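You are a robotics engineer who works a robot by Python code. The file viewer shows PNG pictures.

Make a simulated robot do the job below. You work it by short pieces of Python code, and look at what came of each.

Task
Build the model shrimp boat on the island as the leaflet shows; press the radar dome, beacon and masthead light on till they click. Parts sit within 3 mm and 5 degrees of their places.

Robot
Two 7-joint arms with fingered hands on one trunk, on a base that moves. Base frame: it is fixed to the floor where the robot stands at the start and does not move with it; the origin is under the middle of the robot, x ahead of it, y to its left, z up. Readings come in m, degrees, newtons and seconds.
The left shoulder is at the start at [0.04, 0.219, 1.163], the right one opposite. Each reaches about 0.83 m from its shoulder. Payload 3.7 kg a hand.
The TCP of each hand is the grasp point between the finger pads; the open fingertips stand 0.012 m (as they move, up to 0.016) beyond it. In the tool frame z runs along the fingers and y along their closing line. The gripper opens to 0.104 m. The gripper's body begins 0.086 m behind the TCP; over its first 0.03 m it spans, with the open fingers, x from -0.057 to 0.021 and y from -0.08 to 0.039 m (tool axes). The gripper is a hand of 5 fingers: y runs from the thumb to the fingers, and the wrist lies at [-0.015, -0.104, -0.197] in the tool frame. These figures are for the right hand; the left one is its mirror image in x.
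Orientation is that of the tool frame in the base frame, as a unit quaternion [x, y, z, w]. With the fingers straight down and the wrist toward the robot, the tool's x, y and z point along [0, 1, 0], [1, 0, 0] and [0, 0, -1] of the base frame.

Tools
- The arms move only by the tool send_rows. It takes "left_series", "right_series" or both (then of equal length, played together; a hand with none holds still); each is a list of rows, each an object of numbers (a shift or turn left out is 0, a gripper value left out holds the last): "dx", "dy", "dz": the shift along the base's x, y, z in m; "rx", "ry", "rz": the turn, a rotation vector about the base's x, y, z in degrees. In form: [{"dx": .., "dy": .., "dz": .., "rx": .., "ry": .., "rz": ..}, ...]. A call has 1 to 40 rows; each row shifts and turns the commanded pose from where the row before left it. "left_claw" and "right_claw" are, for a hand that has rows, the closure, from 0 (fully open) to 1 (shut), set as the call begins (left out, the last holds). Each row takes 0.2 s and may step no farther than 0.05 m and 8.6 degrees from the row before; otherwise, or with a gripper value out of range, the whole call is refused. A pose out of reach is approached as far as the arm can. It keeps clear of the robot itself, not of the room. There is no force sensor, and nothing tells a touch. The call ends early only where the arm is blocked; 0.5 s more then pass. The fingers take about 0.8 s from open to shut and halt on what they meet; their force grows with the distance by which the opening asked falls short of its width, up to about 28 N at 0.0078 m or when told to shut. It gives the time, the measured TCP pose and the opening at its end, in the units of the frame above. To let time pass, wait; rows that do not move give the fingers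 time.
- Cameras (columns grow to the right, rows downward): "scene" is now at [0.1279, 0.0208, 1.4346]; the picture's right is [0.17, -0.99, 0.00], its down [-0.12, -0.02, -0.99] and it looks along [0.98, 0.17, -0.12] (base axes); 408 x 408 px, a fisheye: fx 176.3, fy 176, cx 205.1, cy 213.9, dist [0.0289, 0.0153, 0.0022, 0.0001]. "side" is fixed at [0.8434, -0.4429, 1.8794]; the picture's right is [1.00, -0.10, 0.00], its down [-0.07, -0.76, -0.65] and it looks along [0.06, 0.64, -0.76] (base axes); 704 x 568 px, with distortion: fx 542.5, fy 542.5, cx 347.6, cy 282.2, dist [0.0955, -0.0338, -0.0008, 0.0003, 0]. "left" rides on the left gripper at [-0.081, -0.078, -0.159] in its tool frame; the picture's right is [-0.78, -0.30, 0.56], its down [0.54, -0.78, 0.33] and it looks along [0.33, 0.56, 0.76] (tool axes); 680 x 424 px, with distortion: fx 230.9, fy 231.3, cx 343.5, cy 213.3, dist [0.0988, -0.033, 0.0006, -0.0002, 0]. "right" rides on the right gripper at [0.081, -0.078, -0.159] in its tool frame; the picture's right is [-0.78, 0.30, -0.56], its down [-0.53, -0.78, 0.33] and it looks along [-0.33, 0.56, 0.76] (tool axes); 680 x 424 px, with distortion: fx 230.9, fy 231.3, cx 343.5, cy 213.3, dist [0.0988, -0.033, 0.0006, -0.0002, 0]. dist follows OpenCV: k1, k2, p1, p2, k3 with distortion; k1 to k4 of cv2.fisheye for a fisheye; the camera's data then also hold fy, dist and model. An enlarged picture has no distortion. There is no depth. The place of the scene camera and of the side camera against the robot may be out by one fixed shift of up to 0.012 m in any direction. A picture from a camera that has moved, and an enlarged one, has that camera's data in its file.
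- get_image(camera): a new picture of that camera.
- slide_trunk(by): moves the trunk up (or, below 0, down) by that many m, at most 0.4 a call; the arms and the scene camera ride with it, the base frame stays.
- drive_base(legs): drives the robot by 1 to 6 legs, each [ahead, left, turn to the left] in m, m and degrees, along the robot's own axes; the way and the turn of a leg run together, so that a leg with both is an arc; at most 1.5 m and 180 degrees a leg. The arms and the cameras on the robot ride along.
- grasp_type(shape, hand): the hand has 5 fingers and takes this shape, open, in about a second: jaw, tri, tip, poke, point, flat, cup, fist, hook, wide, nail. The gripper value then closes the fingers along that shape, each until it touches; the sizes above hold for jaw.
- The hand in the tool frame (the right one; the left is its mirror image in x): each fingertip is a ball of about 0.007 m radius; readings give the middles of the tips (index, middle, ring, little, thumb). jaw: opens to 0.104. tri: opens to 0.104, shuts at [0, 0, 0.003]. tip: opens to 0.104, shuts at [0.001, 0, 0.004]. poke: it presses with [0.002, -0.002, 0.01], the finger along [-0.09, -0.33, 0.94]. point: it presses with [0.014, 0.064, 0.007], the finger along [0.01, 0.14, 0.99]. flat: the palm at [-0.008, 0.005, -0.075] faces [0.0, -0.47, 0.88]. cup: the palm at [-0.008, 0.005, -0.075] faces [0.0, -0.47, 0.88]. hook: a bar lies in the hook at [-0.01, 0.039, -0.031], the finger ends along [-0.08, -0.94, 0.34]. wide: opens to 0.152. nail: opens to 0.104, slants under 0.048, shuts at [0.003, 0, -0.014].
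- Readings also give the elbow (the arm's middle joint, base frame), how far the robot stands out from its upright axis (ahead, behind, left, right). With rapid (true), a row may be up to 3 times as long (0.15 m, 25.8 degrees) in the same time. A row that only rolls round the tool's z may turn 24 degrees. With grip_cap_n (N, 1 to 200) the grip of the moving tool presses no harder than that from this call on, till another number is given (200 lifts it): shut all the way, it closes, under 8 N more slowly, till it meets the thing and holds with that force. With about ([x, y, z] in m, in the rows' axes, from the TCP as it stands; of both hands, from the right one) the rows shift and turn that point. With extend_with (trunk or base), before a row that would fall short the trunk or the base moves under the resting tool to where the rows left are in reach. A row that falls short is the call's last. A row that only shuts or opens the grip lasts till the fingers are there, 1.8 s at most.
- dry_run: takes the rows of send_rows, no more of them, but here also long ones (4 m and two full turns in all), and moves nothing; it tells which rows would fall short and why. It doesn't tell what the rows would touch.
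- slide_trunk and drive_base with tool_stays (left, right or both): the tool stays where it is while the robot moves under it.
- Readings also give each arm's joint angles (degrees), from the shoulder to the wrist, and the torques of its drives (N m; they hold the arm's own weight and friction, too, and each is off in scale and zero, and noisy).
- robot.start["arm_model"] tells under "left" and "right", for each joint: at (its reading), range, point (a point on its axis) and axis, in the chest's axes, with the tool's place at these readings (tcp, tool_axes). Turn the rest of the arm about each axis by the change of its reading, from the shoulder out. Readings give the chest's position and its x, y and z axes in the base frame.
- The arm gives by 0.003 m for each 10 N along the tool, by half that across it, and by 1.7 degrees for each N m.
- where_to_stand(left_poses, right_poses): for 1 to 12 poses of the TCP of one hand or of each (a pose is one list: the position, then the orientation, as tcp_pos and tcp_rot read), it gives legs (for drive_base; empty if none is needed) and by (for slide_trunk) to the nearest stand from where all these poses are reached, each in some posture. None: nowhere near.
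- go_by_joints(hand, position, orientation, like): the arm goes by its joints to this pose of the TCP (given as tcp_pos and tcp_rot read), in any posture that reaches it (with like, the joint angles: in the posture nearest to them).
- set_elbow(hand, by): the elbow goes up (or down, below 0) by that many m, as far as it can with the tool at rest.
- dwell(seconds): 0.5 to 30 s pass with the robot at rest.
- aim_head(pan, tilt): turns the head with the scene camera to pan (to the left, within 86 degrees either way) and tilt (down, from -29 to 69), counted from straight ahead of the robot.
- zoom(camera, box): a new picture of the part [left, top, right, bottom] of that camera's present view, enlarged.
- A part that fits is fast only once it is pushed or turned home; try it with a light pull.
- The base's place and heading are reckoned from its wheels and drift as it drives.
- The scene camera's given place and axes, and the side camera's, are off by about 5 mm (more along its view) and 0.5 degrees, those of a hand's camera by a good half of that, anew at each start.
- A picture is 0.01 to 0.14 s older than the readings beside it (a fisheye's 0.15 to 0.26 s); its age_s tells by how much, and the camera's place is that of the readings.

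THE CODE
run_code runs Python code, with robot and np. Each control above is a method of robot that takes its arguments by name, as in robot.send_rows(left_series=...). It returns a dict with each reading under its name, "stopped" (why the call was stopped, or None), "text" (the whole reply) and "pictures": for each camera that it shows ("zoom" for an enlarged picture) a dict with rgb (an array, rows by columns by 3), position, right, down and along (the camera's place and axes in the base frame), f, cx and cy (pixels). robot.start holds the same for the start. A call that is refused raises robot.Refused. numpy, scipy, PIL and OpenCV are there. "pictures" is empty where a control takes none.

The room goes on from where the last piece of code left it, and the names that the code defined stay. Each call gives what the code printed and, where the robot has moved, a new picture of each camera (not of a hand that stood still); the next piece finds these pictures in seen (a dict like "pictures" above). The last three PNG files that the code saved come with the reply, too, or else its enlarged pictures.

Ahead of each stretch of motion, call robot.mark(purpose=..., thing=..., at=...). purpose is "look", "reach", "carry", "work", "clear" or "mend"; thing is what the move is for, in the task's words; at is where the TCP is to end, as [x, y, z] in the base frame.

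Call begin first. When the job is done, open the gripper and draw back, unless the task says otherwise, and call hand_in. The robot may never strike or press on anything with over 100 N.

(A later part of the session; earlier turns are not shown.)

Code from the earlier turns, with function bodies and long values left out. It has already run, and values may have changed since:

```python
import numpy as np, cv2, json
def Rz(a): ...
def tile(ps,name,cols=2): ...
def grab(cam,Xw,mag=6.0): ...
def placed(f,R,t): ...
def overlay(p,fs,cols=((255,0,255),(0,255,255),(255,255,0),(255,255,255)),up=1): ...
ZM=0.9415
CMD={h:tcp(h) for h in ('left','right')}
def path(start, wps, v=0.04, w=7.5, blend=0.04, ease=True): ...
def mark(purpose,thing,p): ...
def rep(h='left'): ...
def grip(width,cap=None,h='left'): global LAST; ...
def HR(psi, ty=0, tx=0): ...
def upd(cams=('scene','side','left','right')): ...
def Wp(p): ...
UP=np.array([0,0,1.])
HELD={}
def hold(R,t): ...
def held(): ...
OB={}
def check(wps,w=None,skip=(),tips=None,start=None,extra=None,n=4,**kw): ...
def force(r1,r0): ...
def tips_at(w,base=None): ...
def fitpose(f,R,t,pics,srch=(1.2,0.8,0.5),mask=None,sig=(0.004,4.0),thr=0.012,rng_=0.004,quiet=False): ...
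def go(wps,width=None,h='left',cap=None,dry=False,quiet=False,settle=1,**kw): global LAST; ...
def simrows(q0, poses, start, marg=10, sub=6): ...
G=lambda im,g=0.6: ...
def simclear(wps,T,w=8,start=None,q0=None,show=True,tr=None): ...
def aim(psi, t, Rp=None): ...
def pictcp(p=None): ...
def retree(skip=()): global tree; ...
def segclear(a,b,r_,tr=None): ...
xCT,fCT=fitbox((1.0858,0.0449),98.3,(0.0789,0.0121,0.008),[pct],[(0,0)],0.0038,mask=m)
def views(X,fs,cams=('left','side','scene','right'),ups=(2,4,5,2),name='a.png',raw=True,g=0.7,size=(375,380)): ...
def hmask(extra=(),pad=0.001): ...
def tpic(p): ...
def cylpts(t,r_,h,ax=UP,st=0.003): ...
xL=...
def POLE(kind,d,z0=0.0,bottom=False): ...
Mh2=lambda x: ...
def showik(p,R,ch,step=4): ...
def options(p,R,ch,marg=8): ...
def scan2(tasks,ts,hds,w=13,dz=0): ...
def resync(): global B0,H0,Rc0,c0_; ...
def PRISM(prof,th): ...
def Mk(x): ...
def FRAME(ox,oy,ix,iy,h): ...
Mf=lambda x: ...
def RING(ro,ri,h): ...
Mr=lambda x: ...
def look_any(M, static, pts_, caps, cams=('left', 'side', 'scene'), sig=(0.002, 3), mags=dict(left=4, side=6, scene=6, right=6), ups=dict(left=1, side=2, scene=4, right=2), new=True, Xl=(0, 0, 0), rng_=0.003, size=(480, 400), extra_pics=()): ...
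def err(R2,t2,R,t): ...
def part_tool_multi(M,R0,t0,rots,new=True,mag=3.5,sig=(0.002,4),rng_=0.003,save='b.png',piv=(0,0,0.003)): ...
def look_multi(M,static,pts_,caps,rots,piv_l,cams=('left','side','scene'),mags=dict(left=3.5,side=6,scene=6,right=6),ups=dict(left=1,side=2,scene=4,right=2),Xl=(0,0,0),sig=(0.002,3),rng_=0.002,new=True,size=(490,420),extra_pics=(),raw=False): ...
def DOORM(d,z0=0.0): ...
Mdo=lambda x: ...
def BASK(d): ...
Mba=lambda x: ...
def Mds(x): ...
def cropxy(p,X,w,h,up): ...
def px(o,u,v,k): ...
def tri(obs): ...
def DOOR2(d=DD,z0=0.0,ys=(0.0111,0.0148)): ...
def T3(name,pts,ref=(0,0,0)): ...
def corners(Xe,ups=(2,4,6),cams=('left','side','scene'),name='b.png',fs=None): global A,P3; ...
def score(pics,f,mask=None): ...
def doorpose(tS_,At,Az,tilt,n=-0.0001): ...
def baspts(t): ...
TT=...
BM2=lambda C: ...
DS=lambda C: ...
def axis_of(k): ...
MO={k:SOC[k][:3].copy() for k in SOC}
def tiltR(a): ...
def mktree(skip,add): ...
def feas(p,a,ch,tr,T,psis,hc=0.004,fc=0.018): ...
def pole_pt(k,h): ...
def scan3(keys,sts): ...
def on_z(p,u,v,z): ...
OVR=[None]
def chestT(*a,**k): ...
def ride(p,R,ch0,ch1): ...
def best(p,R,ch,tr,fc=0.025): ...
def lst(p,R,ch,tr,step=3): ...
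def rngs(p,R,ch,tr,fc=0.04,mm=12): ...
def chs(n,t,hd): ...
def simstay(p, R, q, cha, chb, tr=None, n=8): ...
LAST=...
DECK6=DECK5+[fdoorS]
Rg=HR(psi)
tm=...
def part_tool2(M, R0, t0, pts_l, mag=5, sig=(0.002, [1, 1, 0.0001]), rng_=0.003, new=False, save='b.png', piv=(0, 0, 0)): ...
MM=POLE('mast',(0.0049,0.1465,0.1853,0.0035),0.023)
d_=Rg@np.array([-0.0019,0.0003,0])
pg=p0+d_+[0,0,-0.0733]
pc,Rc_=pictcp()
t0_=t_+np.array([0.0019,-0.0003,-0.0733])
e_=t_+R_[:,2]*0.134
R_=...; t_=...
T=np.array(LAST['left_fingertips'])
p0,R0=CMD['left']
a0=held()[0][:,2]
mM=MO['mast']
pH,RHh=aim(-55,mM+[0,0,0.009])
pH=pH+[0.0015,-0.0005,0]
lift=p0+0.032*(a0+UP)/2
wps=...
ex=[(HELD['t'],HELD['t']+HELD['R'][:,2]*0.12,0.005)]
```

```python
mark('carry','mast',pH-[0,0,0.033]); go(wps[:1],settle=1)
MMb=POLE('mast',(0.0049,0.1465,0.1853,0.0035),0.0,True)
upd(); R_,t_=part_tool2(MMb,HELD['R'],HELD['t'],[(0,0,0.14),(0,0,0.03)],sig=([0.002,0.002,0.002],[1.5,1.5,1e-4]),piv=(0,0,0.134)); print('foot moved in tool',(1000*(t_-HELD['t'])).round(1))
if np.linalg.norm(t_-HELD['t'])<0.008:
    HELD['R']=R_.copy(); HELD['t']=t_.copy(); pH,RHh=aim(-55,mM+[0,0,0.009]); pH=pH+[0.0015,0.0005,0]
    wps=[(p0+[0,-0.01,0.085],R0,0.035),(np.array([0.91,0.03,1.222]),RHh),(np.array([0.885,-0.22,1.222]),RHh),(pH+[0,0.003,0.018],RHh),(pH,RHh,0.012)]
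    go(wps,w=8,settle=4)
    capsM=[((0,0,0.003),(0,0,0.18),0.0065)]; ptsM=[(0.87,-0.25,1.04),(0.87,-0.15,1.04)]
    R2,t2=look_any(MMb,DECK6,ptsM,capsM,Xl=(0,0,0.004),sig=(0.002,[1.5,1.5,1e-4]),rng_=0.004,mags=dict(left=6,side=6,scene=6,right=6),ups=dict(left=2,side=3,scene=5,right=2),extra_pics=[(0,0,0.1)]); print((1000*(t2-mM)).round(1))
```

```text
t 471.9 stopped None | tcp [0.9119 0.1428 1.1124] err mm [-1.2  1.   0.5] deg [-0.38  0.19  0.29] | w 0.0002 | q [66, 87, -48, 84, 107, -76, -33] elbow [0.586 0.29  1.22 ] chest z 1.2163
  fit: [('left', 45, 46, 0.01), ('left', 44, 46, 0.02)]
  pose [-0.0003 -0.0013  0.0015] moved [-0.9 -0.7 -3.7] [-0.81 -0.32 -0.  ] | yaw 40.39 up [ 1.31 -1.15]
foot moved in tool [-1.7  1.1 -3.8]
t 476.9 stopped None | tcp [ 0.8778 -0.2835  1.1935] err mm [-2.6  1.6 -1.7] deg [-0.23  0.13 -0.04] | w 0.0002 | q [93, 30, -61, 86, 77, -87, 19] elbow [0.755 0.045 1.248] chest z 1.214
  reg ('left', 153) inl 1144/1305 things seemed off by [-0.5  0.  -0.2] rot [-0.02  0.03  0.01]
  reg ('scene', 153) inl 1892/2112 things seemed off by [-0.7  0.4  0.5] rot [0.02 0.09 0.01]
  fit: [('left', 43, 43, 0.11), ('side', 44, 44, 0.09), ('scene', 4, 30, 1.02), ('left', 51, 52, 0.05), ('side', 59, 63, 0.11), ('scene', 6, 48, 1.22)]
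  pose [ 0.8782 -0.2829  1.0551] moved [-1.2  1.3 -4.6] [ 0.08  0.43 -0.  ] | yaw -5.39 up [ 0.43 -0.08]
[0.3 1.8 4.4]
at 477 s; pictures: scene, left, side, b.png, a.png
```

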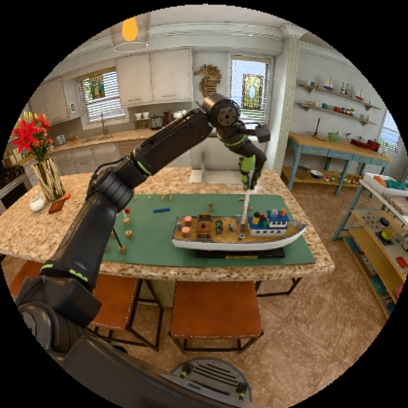

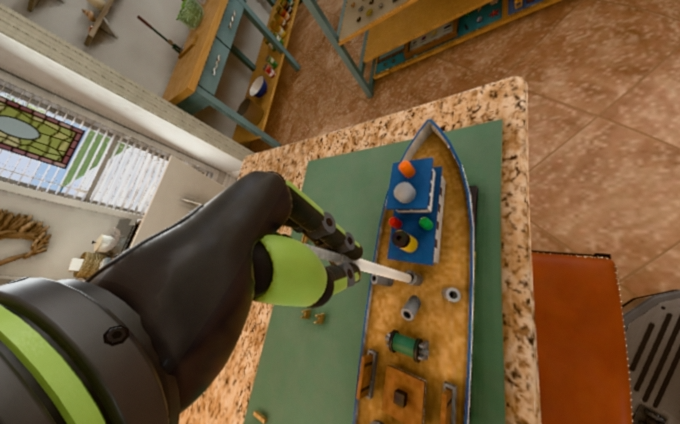

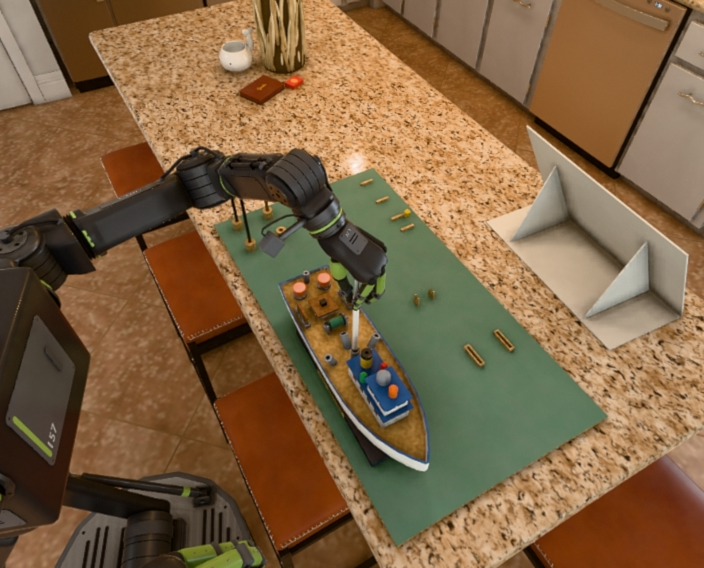

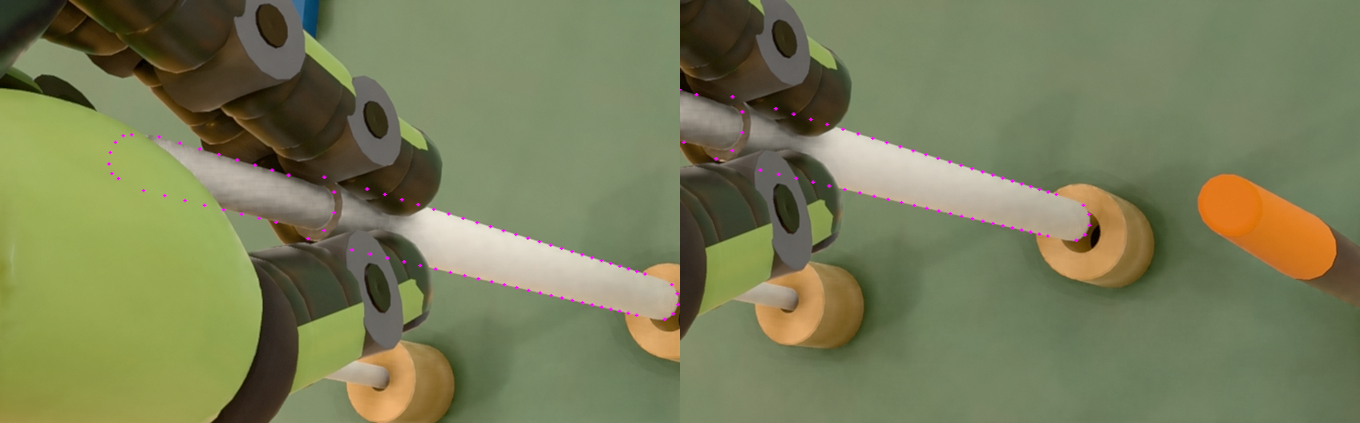

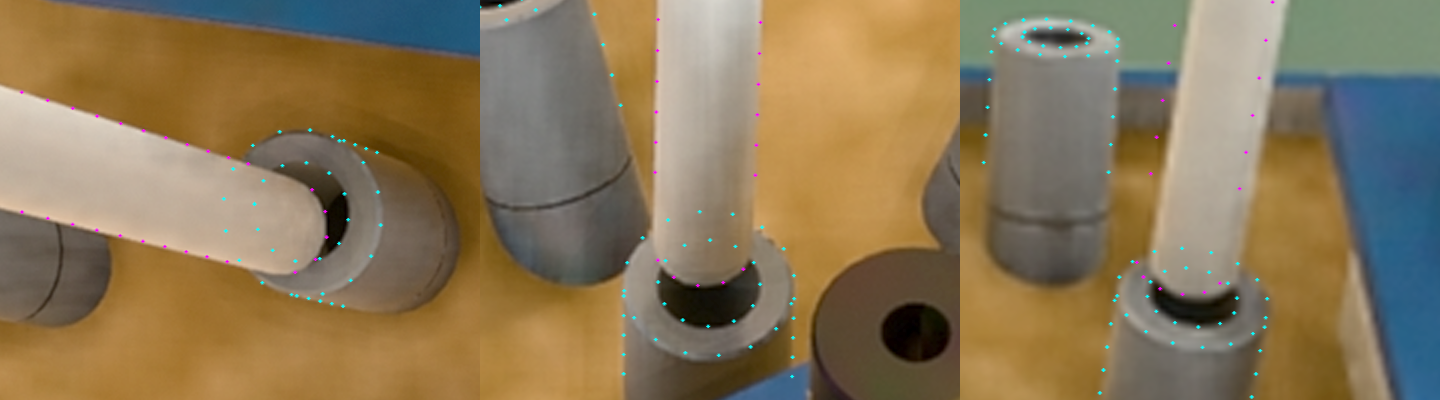

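```python
LAST=robot.dwell(seconds=0.5); rep(); hold(R2,t2)
def look_pole(M,caps,static,pts_,tip,sig=(0.001,[1,1,1e-4]),rng_=0.002,cams=('left','side','scene'),up_l=0.1,new=True):
    R2,t2=look_any(M,static,pts_,caps,cams=cams,Xl=(0,0,0.004),sig=sig,rng_=rng_,mags=dict(left=6,side=6,scene=6,right=6),ups=dict(left=2,side=3,scene=5,right=3),extra_pics=[(0,0,up_l)],new=new,size=(480,400) if len(cams)<4 else (370,400)); print('foot-mouth',(1000*(t2-tip)).round(2)); return R2,t2
R2,t2=look_pole(MMb,capsM,DECK6,ptsM,mM)
```

```text
t 477.4 stopped None | tcp [ 0.8777 -0.2836  1.1934] err mm [-2.7  1.5 -1.8] deg [-0.23  0.13 -0.04] | w 0.0002 | q [93, 30, -61, 86, 77, -87, 19] elbow [0.755 0.045 1.248] chest z 1.214
  reg ('left', 154) inl 1128/1285 things seemed off by [-0.5 -0.1  0. ] rot [-0.01  0.03  0.02]
  reg ('scene', 154) inl 1903/2116 things seemed off by [-0.6  0.3  0.4] rot [0.02 0.11 0.03]
  fit: [('left', 43, 43, 0.08), ('side', 43, 43, 0.1), ('scene', 49, 49, 0.16), ('left', 49, 50, 0.07), ('side', 57, 63, 0.11), ('scene', 58, 59, 0.19)]
  pose [ 0.878  -0.2828  1.0552] moved [-0.2  0.1  0.1] [ 0.02  0.02 -0.  ] | yaw -5.39 up [ 0.45 -0.1 ]
foot-mouth [0.12 1.94 4.54]
at 477 s; pictures: scene, side, a.png
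```

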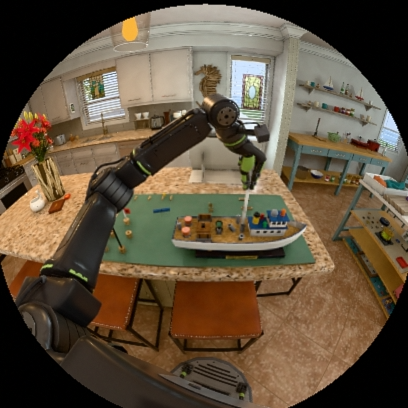

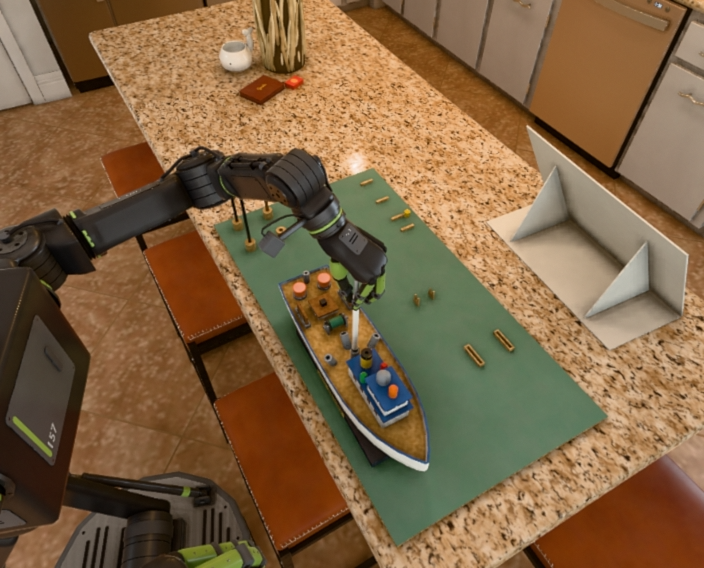

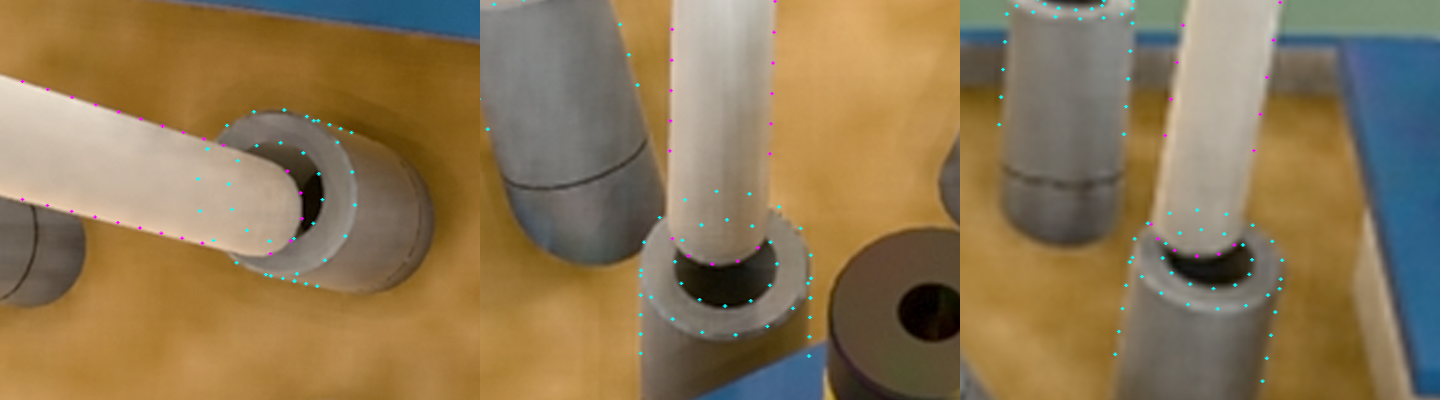

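```python
def nudge(d,v=0.002,settle=5,R=None):
    go([(CMD['left'][0]+np.array(d),CMD['left'][1] if R is None else R,v)],settle=settle)
hold(R2,t2); nudge([-0.0001,-0.0018,-0.002]); R2,t2=look_pole(MMb,capsM,DECK6,ptsM,mM)
```

```text
t 479.0 stopped None | tcp [ 0.8774 -0.2858  1.1924] err mm [-2.8  1.2 -0.7] deg [-0.23  0.13 -0.04] | w 0.0002 | q [93, 29, -61, 86, 76, -87, 19] elbow [0.756 0.046 1.245] chest z 1.214
  reg ('left', 155) inl 1139/1295 things seemed off by [-1.2 -1.3  0.5] rot [-0.01  0.03  0.09]
  reg ('scene', 155) inl 1866/2093 things seemed off by [-0.6  0.2  0.4] rot [0.02 0.09 0.03]
  fit: [('left', 43, 43, 0.06), ('side', 43, 43, 0.1), ('scene', 48, 49, 0.2), ('left', 48, 49, 0.1), ('side', 57, 60, 0.09), ('scene', 54, 57, 0.3)]
  pose [ 0.8779 -0.2843  1.0541] moved [-0.   0.3  0.9] [-0.03 -0.   -0.  ] | yaw -5.39 up [ 0.45 -0.07]
foot-mouth [-0.01  0.41  3.46]
at 479 s; pictures: scene, side, a.png
```

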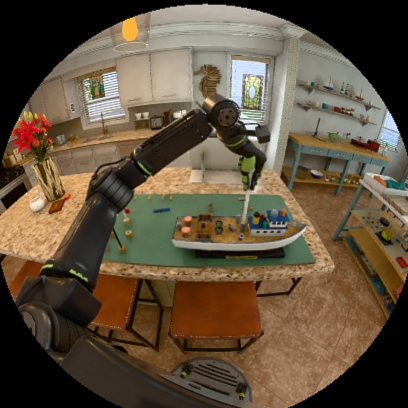

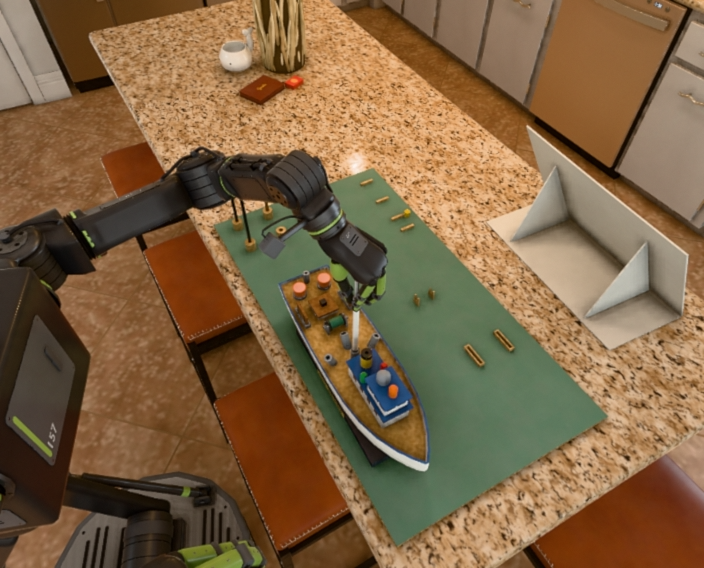

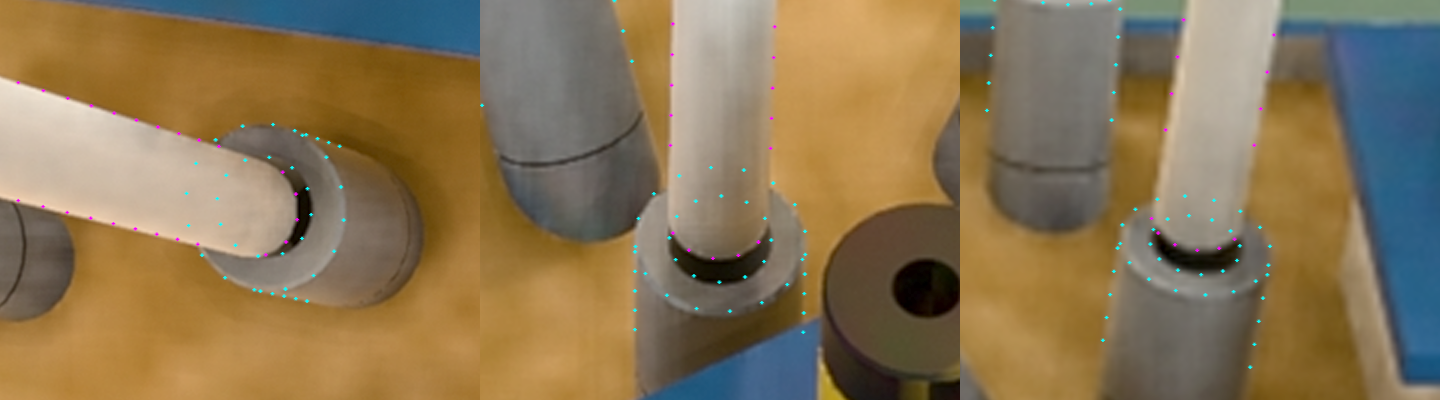

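```python
hold(R2,t2); r_h=LAST; p0=CMD['left'][0]; Rh=CMD['left'][1]
go([(p0+[0,-0.0003,-0.0015],Rh,0.0015),(p0+[0,-0.0003,-0.0085],Rh,0.002)],settle=4); force(LAST,r_h)
MMi=POLE('mast',(0.0049,0.1465,0.1853,0.0035),0.008)
R2,t2=look_pole(MMi,capsM,DECK6,ptsM,mM,up_l=0.135)
```

```text
t 481.3 stopped None | tcp [ 0.8779 -0.2853  1.1854] err mm [-2.4  2.   0.8] deg [-0.23  0.13 -0.04] | w 0.0002 | q [92, 30, -61, 87, 76, -86, 19] elbow [0.753 0.045 1.236] chest z 1.214
  dtorque [-0.41 -0.07  0.28 -0.12  0.    0.    0.  ] force on hand ~ [-0.3  0.4  0.3]
  reg ('left', 156) inl 1088/1253 things seemed off by [-0.9 -0.2  0.2] rot [-0.03  0.02 -0.01]
  reg ('scene', 156) inl 1870/2115 things seemed off by [-0.6  0.2  0.5] rot [0.02 0.1  0.03]
  fit: [('left', 38, 38, 0.07), ('side', 39, 39, 0.09), ('scene', 43, 43, 0.3), ('left', 49, 49, 0.07), ('side', 51, 56, 0.1), ('scene', 51, 53, 0.28)]
  pose [ 0.8779 -0.285   1.0452] moved [-0.  -0.4 -0.5] [ 0.11  0.37 -0.  ] | yaw -5.39 up [ 0.82 -0.18]
foot-mouth [-0.01 -0.29 -5.53]
at 481 s; pictures: scene, left, side, a.png
```

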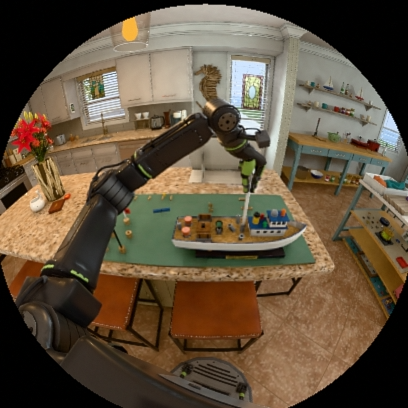

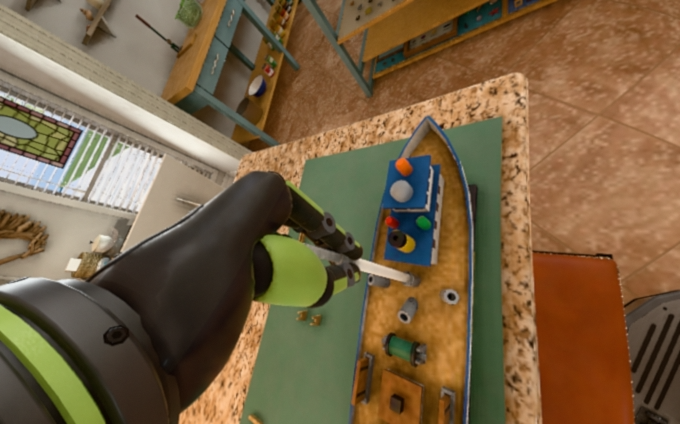

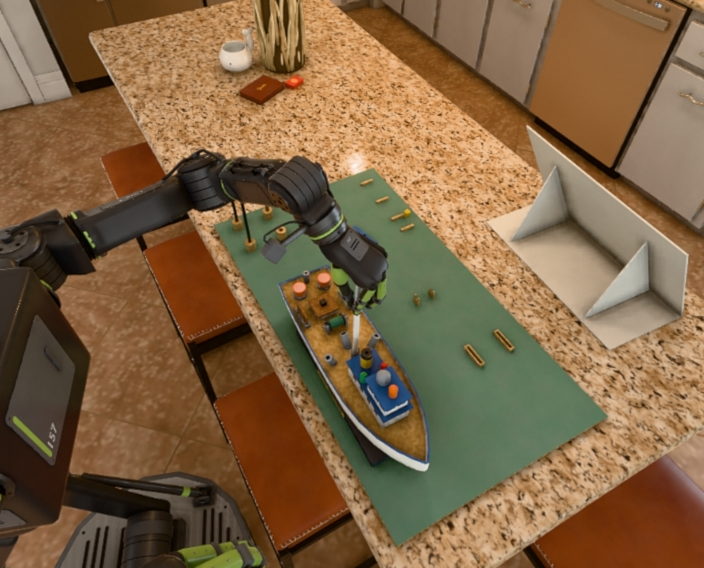

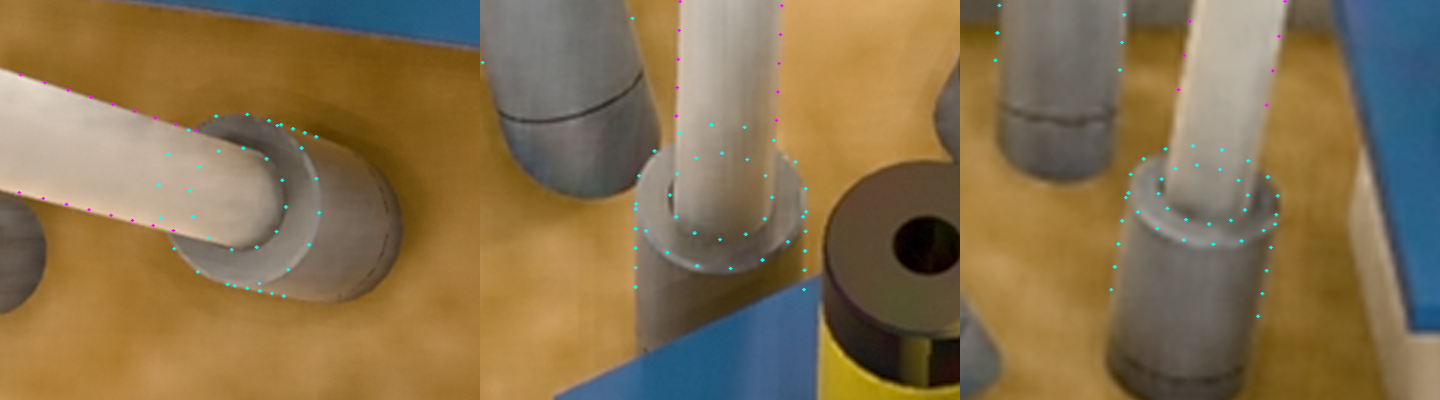

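```python
hold(R2,t2); r_h=LAST; p0=CMD['left'][0]; Rh=CMD['left'][1]
go([(p0+[-0.0017,0.0003,-0.006],Rh,0.004),(p0+[-0.0017,0.0003,-0.0165],Rh,0.005)],settle=2); force(LAST,r_h)
mark('clear','mast',CMD['left'][0]+[0,0,0.075]); grip(0.024)
MMi=POLE('mast',(0.0049,0.1465,0.1853,0.0035),0.027); hold(np.eye(3),mM-[0,0,0.0235])
R2,t2=look_pole(MMi,capsM,DECK6,ptsM,mM,up_l=0.15,sig=([0.001,0.001,0.003],[1,1,1e-4]),rng_=0.003)
ps=views(t2+R2@[0,0,0.155],[placed(MMi,R2,t2)],cams=('left','side','scene'),ups=(1,2,3),size=(490,420),name='b.png',raw=False)
```

```text
t 483.0 stopped None | tcp [ 0.8757 -0.2852  1.1692] err mm [-2.8  1.7  1. ] deg [-0.23  0.13  0.06] | w 0.0002 | q [90, 30, -62, 89, 75, -85, 20] elbow [0.754 0.05  1.231] chest z 1.214
  dtorque [-1.13  0.1  -1.23 -0.16  0.19 -0.27 -0.08] force on hand ~ [ 0.1 -0.3  2.6]
t 484.1 stopped None | tcp [ 0.8751 -0.2848  1.1668] err mm [-3.4  2.2 -1.3] deg [-0.12  0.15 -0.04] | w 0.0236 | q [90, 31, -62, 89, 75, -85, 20] elbow [0.757 0.051 1.231] chest z 1.214
tips [[-0.0088, 0.0182, 0.0037], [0.009, 0.0196, 0.0029], [0.0251, -0.0065, -0.0558], [0.0357, -0.009, -0.0617], [-0.0002, -0.0192, 0.0026]]
  reg ('left', 157) inl 1009/1176 things seemed off by [-1.  -0.3 -0.4] rot [-0.06 -0.04  0.04]
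  reg ('scene', 157) inl 1883/2102 things seemed off by [-0.6  0.3  0.5] rot [0.01 0.1  0.03]
  fit: [('left', 45, 45, 0.07), ('side', 45, 45, 0.09), ('scene', 42, 42, 0.14), ('left', 58, 59, 0.06), ('side', 59, 61, 0.09), ('scene', 54, 55, 0.09)]
  pose [ 0.8776 -0.2846  1.0302] moved [-0.3  0.1  3. ] [-0.2   0.03 -0.  ] | yaw -0.00 up [0.03 0.2 ]
foot-mouth [ -0.25   0.07 -20.47]
at 484 s; pictures: scene, left, side, a.png, b.png
```

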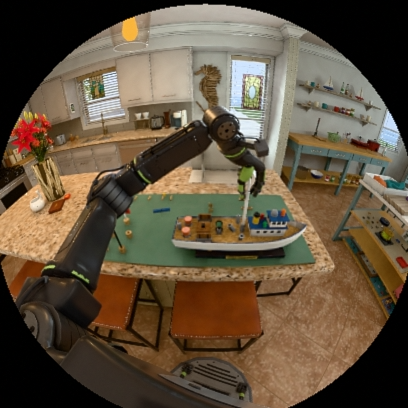

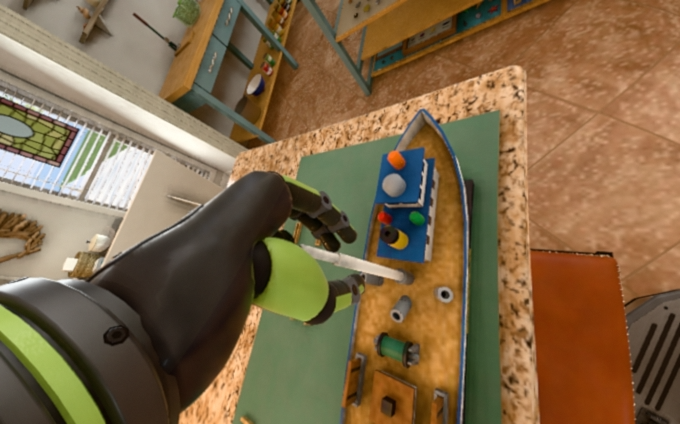

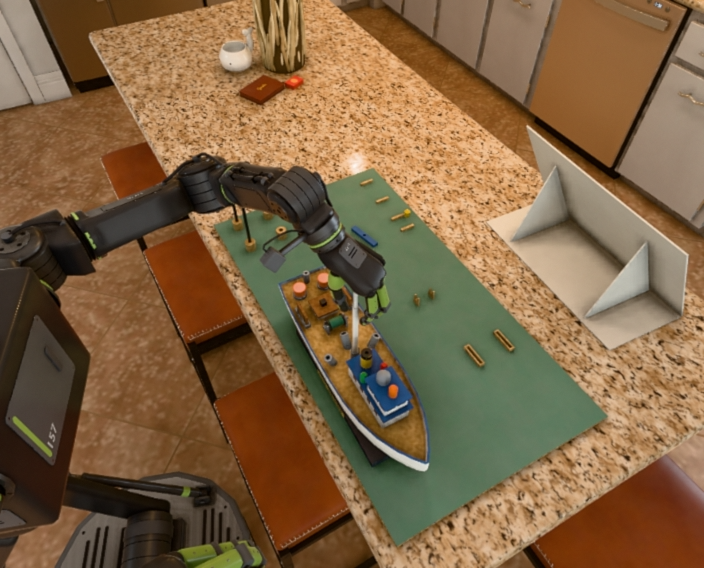

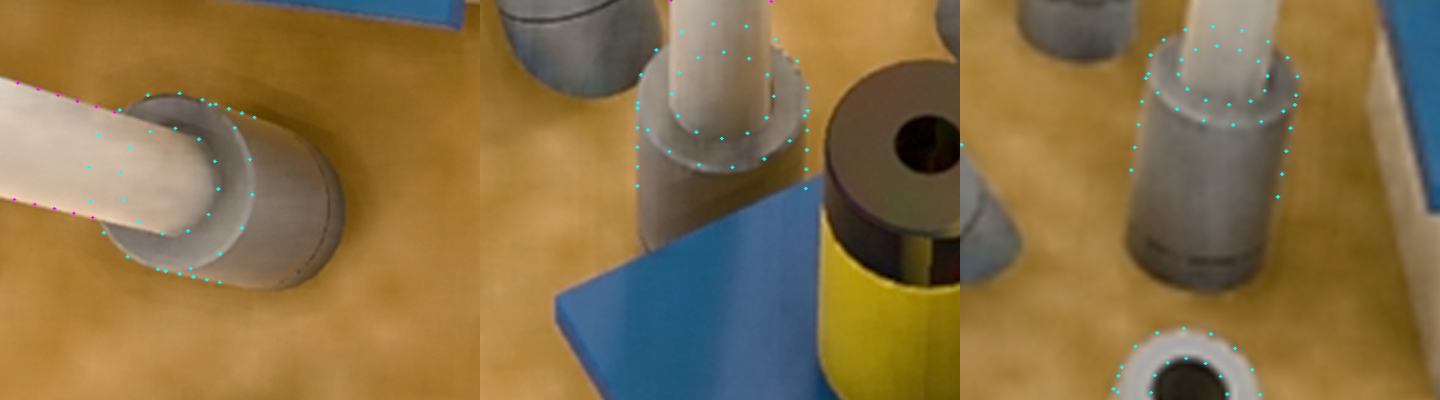

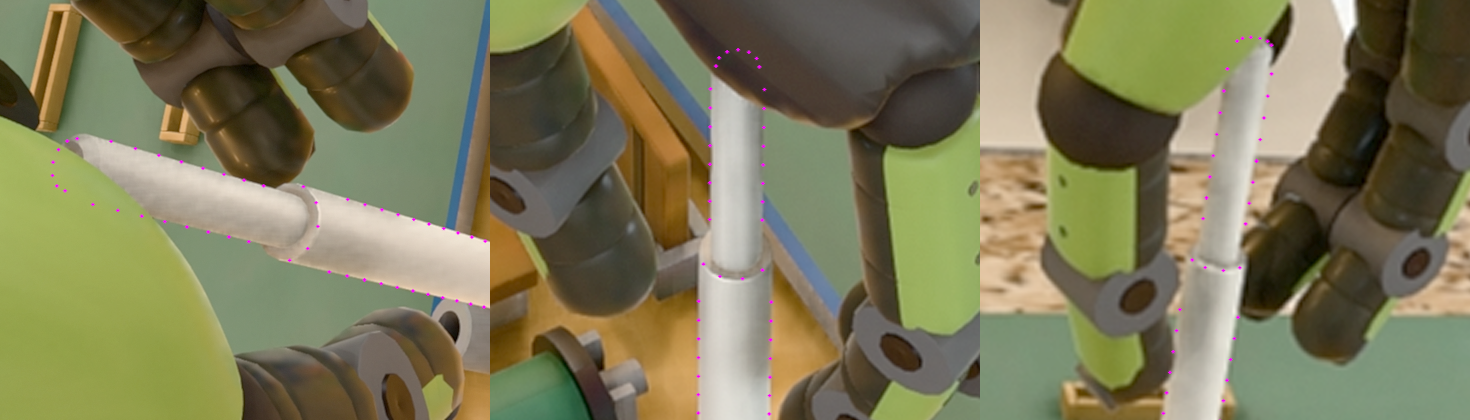

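```python
import linecache
tM=t2.copy(); RM=R2.copy(); fmast=placed(MMi,RM,tM); OB['mast']=np.vstack([cylpts(tM,0.005,0.1465),cylpts(tM+[0,0,0.1465],0.0035,0.039)]); retree()
ks=sorted([k for k in linecache.cache if k.startswith('code')],key=lambda k:int(k[4:])); print(len(ks))
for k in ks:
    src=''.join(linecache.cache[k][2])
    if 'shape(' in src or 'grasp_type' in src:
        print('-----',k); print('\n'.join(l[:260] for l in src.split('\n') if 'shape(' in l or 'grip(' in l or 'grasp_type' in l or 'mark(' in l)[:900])
```

```text
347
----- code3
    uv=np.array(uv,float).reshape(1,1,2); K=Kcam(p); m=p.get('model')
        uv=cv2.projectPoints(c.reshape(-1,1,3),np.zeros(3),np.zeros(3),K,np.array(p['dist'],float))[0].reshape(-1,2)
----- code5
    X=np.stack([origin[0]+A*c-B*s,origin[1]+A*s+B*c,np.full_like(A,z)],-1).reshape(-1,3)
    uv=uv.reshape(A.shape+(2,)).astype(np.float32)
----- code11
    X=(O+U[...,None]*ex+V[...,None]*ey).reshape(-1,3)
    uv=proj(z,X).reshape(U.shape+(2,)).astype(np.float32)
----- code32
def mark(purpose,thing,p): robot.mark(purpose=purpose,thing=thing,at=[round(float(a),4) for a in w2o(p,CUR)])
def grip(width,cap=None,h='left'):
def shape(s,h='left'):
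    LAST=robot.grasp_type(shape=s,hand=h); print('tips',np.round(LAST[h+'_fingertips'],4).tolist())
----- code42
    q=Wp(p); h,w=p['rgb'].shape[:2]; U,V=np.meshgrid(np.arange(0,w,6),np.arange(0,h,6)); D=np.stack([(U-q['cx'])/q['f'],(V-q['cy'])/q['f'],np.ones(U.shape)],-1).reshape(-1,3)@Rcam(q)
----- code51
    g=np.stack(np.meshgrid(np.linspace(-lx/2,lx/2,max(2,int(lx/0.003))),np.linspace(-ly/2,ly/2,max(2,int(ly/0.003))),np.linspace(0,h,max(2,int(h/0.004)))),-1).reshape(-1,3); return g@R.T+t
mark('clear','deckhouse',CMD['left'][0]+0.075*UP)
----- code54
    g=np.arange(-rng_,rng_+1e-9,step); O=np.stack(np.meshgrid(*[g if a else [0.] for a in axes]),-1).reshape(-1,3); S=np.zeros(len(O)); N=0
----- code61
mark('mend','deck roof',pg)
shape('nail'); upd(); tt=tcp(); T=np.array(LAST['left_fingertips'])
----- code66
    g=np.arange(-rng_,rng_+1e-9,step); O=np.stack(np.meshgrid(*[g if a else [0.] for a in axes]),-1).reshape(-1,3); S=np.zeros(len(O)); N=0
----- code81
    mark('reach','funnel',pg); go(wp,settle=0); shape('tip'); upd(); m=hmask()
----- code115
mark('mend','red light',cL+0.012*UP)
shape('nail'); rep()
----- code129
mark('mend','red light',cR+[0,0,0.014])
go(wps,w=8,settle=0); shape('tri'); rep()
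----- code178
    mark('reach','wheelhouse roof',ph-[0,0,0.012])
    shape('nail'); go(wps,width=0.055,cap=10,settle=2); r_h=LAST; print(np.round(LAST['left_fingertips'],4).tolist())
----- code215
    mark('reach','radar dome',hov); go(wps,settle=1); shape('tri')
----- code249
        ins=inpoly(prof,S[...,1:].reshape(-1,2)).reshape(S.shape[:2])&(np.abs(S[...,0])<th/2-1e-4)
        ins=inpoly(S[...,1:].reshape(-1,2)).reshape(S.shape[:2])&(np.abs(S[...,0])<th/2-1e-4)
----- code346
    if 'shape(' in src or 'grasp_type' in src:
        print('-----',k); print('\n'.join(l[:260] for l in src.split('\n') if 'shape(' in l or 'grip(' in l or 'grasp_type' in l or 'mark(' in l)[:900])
at 484 s; pictures: none, as the robot has not moved
```

```python
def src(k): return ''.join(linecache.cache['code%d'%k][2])
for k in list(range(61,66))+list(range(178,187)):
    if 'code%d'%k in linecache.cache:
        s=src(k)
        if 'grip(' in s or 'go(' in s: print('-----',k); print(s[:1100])
```

```text
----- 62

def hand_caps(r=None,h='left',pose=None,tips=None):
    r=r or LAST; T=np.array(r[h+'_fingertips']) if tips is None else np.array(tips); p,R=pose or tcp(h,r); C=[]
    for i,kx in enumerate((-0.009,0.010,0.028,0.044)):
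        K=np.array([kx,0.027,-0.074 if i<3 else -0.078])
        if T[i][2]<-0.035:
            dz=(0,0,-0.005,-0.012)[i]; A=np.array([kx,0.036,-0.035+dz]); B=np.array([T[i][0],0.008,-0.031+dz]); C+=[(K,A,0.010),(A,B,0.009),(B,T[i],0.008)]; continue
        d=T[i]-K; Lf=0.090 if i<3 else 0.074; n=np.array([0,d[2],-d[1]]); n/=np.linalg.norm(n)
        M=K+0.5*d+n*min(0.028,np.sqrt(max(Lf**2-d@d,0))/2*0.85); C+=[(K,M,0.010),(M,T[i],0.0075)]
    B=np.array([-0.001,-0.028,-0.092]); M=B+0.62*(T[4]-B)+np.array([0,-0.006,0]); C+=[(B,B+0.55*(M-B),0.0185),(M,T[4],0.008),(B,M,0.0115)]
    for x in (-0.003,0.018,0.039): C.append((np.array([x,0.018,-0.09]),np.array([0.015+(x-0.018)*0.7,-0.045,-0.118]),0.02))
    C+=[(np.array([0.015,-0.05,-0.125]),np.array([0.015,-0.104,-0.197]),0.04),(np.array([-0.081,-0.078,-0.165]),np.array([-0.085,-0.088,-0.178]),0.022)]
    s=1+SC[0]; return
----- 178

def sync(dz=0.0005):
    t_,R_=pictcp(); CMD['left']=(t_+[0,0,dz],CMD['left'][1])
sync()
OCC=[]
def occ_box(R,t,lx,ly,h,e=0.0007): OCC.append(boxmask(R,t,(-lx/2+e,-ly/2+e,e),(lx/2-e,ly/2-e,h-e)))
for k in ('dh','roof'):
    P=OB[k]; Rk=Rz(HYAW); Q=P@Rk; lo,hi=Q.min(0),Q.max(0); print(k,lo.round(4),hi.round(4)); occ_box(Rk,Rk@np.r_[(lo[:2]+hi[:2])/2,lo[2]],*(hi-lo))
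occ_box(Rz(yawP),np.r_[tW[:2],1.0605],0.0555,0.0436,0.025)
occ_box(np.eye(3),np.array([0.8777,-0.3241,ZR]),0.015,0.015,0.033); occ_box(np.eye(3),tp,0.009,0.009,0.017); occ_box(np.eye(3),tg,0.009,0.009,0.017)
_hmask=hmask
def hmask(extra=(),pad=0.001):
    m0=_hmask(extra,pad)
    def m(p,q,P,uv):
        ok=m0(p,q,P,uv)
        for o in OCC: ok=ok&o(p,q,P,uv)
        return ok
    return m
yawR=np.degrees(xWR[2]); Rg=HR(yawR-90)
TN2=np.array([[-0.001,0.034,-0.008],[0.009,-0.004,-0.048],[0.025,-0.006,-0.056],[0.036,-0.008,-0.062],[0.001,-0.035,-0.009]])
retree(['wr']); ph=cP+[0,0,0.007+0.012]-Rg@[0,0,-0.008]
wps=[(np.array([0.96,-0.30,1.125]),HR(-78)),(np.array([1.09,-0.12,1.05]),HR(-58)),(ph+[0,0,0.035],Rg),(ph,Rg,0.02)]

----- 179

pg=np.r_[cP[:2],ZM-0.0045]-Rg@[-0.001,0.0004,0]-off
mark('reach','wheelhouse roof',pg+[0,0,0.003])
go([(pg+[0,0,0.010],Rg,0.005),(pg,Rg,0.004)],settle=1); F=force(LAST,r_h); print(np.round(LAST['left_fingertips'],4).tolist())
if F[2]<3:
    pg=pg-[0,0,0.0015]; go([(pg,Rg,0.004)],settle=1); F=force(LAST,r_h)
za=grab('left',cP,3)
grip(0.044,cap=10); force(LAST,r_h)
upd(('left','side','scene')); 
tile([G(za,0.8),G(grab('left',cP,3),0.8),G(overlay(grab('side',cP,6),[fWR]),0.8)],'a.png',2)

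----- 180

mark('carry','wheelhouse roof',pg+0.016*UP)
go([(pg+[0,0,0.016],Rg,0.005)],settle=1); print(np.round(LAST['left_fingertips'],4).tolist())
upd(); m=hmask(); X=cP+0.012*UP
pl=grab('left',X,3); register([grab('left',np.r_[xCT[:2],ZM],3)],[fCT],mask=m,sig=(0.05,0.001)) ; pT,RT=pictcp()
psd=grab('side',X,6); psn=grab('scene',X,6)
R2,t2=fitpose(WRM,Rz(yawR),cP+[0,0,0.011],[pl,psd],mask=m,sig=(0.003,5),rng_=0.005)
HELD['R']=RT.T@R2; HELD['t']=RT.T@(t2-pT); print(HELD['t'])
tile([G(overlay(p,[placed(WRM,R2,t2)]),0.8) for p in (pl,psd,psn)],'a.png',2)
at 484 s; pictures: none, as the robot has not moved
```

```python
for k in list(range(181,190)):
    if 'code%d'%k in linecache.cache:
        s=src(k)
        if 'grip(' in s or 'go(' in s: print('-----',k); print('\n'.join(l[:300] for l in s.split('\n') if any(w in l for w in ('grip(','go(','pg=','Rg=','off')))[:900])
print('=====')
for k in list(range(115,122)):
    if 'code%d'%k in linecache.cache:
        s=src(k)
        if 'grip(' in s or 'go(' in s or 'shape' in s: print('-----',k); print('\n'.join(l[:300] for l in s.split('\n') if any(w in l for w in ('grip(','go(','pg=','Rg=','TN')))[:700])
print('=====')
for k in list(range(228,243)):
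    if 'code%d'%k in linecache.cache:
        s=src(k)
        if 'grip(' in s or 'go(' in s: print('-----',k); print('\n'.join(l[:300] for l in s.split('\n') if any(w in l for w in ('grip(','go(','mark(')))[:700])
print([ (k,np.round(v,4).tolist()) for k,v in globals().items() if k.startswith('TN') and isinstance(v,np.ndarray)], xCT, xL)
```

```text
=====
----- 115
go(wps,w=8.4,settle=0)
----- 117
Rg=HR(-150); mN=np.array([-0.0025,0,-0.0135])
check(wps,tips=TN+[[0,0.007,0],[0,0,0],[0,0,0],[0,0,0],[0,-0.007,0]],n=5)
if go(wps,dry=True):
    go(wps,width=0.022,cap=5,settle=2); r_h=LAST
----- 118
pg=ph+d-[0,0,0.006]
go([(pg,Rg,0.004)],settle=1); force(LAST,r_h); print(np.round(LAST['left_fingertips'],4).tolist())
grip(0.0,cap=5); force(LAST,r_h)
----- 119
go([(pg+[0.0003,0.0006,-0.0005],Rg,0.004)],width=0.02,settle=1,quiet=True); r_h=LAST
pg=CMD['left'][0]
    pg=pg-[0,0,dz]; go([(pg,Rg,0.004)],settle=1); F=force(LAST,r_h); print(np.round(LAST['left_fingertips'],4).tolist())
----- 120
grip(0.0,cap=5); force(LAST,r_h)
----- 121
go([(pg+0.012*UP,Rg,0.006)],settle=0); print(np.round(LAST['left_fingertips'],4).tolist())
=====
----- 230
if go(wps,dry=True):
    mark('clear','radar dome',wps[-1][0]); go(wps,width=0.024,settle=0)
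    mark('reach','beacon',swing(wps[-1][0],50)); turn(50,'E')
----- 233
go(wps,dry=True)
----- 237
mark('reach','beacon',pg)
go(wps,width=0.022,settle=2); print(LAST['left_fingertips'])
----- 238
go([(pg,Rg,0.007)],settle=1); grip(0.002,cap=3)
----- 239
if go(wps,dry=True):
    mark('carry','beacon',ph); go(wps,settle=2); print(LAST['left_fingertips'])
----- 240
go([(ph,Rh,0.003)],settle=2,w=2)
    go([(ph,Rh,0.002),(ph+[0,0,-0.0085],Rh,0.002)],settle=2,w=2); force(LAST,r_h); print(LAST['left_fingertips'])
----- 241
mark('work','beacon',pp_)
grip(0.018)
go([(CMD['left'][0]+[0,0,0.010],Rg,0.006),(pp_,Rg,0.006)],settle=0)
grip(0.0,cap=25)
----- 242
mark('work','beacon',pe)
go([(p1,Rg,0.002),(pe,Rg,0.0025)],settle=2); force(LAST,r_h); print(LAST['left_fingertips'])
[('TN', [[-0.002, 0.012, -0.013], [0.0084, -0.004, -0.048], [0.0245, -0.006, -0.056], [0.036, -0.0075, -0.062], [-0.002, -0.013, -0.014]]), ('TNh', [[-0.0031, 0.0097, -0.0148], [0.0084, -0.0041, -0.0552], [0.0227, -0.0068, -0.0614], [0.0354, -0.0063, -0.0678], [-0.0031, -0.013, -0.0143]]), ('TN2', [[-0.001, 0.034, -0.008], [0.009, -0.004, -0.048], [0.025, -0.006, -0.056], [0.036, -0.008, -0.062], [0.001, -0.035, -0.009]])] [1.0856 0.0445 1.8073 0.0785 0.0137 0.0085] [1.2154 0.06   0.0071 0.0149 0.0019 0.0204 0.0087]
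at 484 s; pictures: none, as the robot has not moved
```

```python
ch0=chestT(); p0,R0=CMD['left']; retree(skip=('ct',)); Tc=tips_at(0.024,TT); yCT=np.degrees(xCT[2]); tCT=np.array([xCT[0],xCT[1],ZM]); RCT=Rz(yCT)
def armclear(S,poses,ch,tr=None):
    sh=ch[0]+ch[1]@np.array([0.04,0.219,0]); return [round(1000*segclear(s[1],sh,0.05,tr)) for s in S]
Rg=HR(yCT-90); pg=tCT+[0,0,0.0135]; ph=pg+[0,0,0.018]
for hd in (-58,-65,-72):
  for pA,RA in ((np.array([0.99,-0.15,1.22]),HR(-40)),):
    wps=[(p0+[0,0,0.07],R0,0.025),(p0+[0.04,0.04,0.075],R0),(pA,RA)]
    o=simclear(wps,Tc,show=False); S=simrows(LAST['left_joint angles'],path(CMD['left'],wps,w=8),CMD['left'],sub=3); q1=S[-1][0]; print(hd,pA,min(x[0] for x in o),min(x[2] for x in o),q1.round(),S[-1][1].round(3))
    chH=chs(0.336,-0.181,hd); q2=simstay(pA,RA,q1,ch0,chH)
    OVR[0]=chH; wps2=[(np.array([1.07,0.0,1.08]),HR(0)),(ph+[0,0,0.03],Rg),(ph,Rg,0.02),(pg,Rg,0.01)]; simclear(wps2,Tc,start=(pA,RA),q0=q2); ps_=path((pA,RA),wps2,w=8); print('  upper arm',armclear(simrows(q2,ps_,(pA,RA),sub=3),ps_,chH)); OVR[0]=None
```

```text
-58 [ 0.99 -0.15  1.22] 3 97 [ 95.  40. -58.  71.  76. -87.   8.] [0.746 0.102 1.256]
  stay: clear [83, 73, 66, 60, 57, 56, 57, 59] end q [91, 102, -52, 99, 86, -92, 14] elbow [0.779 0.111 1.236]
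14 rows (hand,caps,forearm,table,joint): [(158, 11, 62, 247, 24), (147, 11, 67, 248, 27), (138, 11, 76, 250, 32), (131, 11, 80, 253, 33), (124, 11, 78, 255, 31), (126, 11, 73, 245, 30), (134, 11, 64, 219, 29), (116, 1, 52, 189, 29), (90, 1, 38, 158, 29), (74, 1, 27, 134, 30), (65, 1, 20, 117, 30), (58, 0, 15, 105, 31), (54, 0, 12, 99, 31), (52, 0, 12, 97, 31)]
  end q [86, 115, -102, 88, 60, -51, 59] elbow [0.727 0.16  1.229] wrist [0.981 0.035 1.152]
  upper arm [60, 65, 74, 84, 92, 97, 99, 99, 96, 93, 90, 87, 86, 85]
-65 [ 0.99 -0.15  1.22] 3 97 [ 95.  40. -58.  71.  76. -87.   8.] [0.746 0.102 1.256]
  stay: clear [81, 70, 62, 57, 56, 57, 59, 61] end q [92, 112, -53, 100, 88, -93, 12] elbow [0.773 0.102 1.232]
14 rows (hand,caps,forearm,table,joint): [(158, 11, 63, 243, 23), (147, 11, 66, 242, 26), (138, 11, 72, 241, 26), (131, 11, 74, 240, 23), (124, 11, 71, 240, 21), (126, 11, 64, 239, 20), (134, 11, 54, 219, 19), (116, 1, 40, 189, 19), (90, 1, 26, 158, 19), (74, 1, 14, 134, 19), (65, 1, 7, 117, 19), (58, 0, 3, 105, 19), (54, 0, 0, 99, 19), (52, 0, 0, 97, 19)]
  end q [99, 127, -104, 88, 57, -57, 50] elbow [0.713 0.148 1.19 ] wrist [0.981 0.035 1.152]
  upper arm [61, 64, 71, 78, 84, 87, 88, 88, 85, 82, 80, 78, 77, 77]
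-72 [ 0.99 -0.15  1.22] 3 97 [ 95.  40. -58.  71.  76. -87.   8.] [0.746 0.102 1.256]
  stay: clear [79, 67, 60, 56, 57, 59, 61, 64] end q [95, 122, -53, 100, 89, -95, 9] elbow [0.767 0.087 1.224]
14 rows (hand,caps,forearm,table,joint): [(158, 11, 65, 234, 21), (147, 11, 66, 230, 20), (138, 11, 69, 226, 17), (131, 11, 68, 222, 14), (124, 11, 64, 219, 12), (126, 11, 56, 215, 11), (134, 11, 45, 209, 10), (116, 1, 29, 189, 9), (90, 1, 14, 158, 9), (74, 1, 10, 134, 8), (65, 1, 17, 117, 9), (58, 0, 13, 105, 10), (54, 0, 10, 99, 10), (52, 0, 10, 97, 10)]
  end q [97, 137, -102, 87, 59, -54, 47] elbow [0.706 0.129 1.193] wrist [0.981 0.035 1.152]
  upper arm [63, 64, 67, 72, 76, 78, 79, 77, 75, 79, 88, 86, 85, 84]
at 484 s; pictures: none, as the robot has not moved
```

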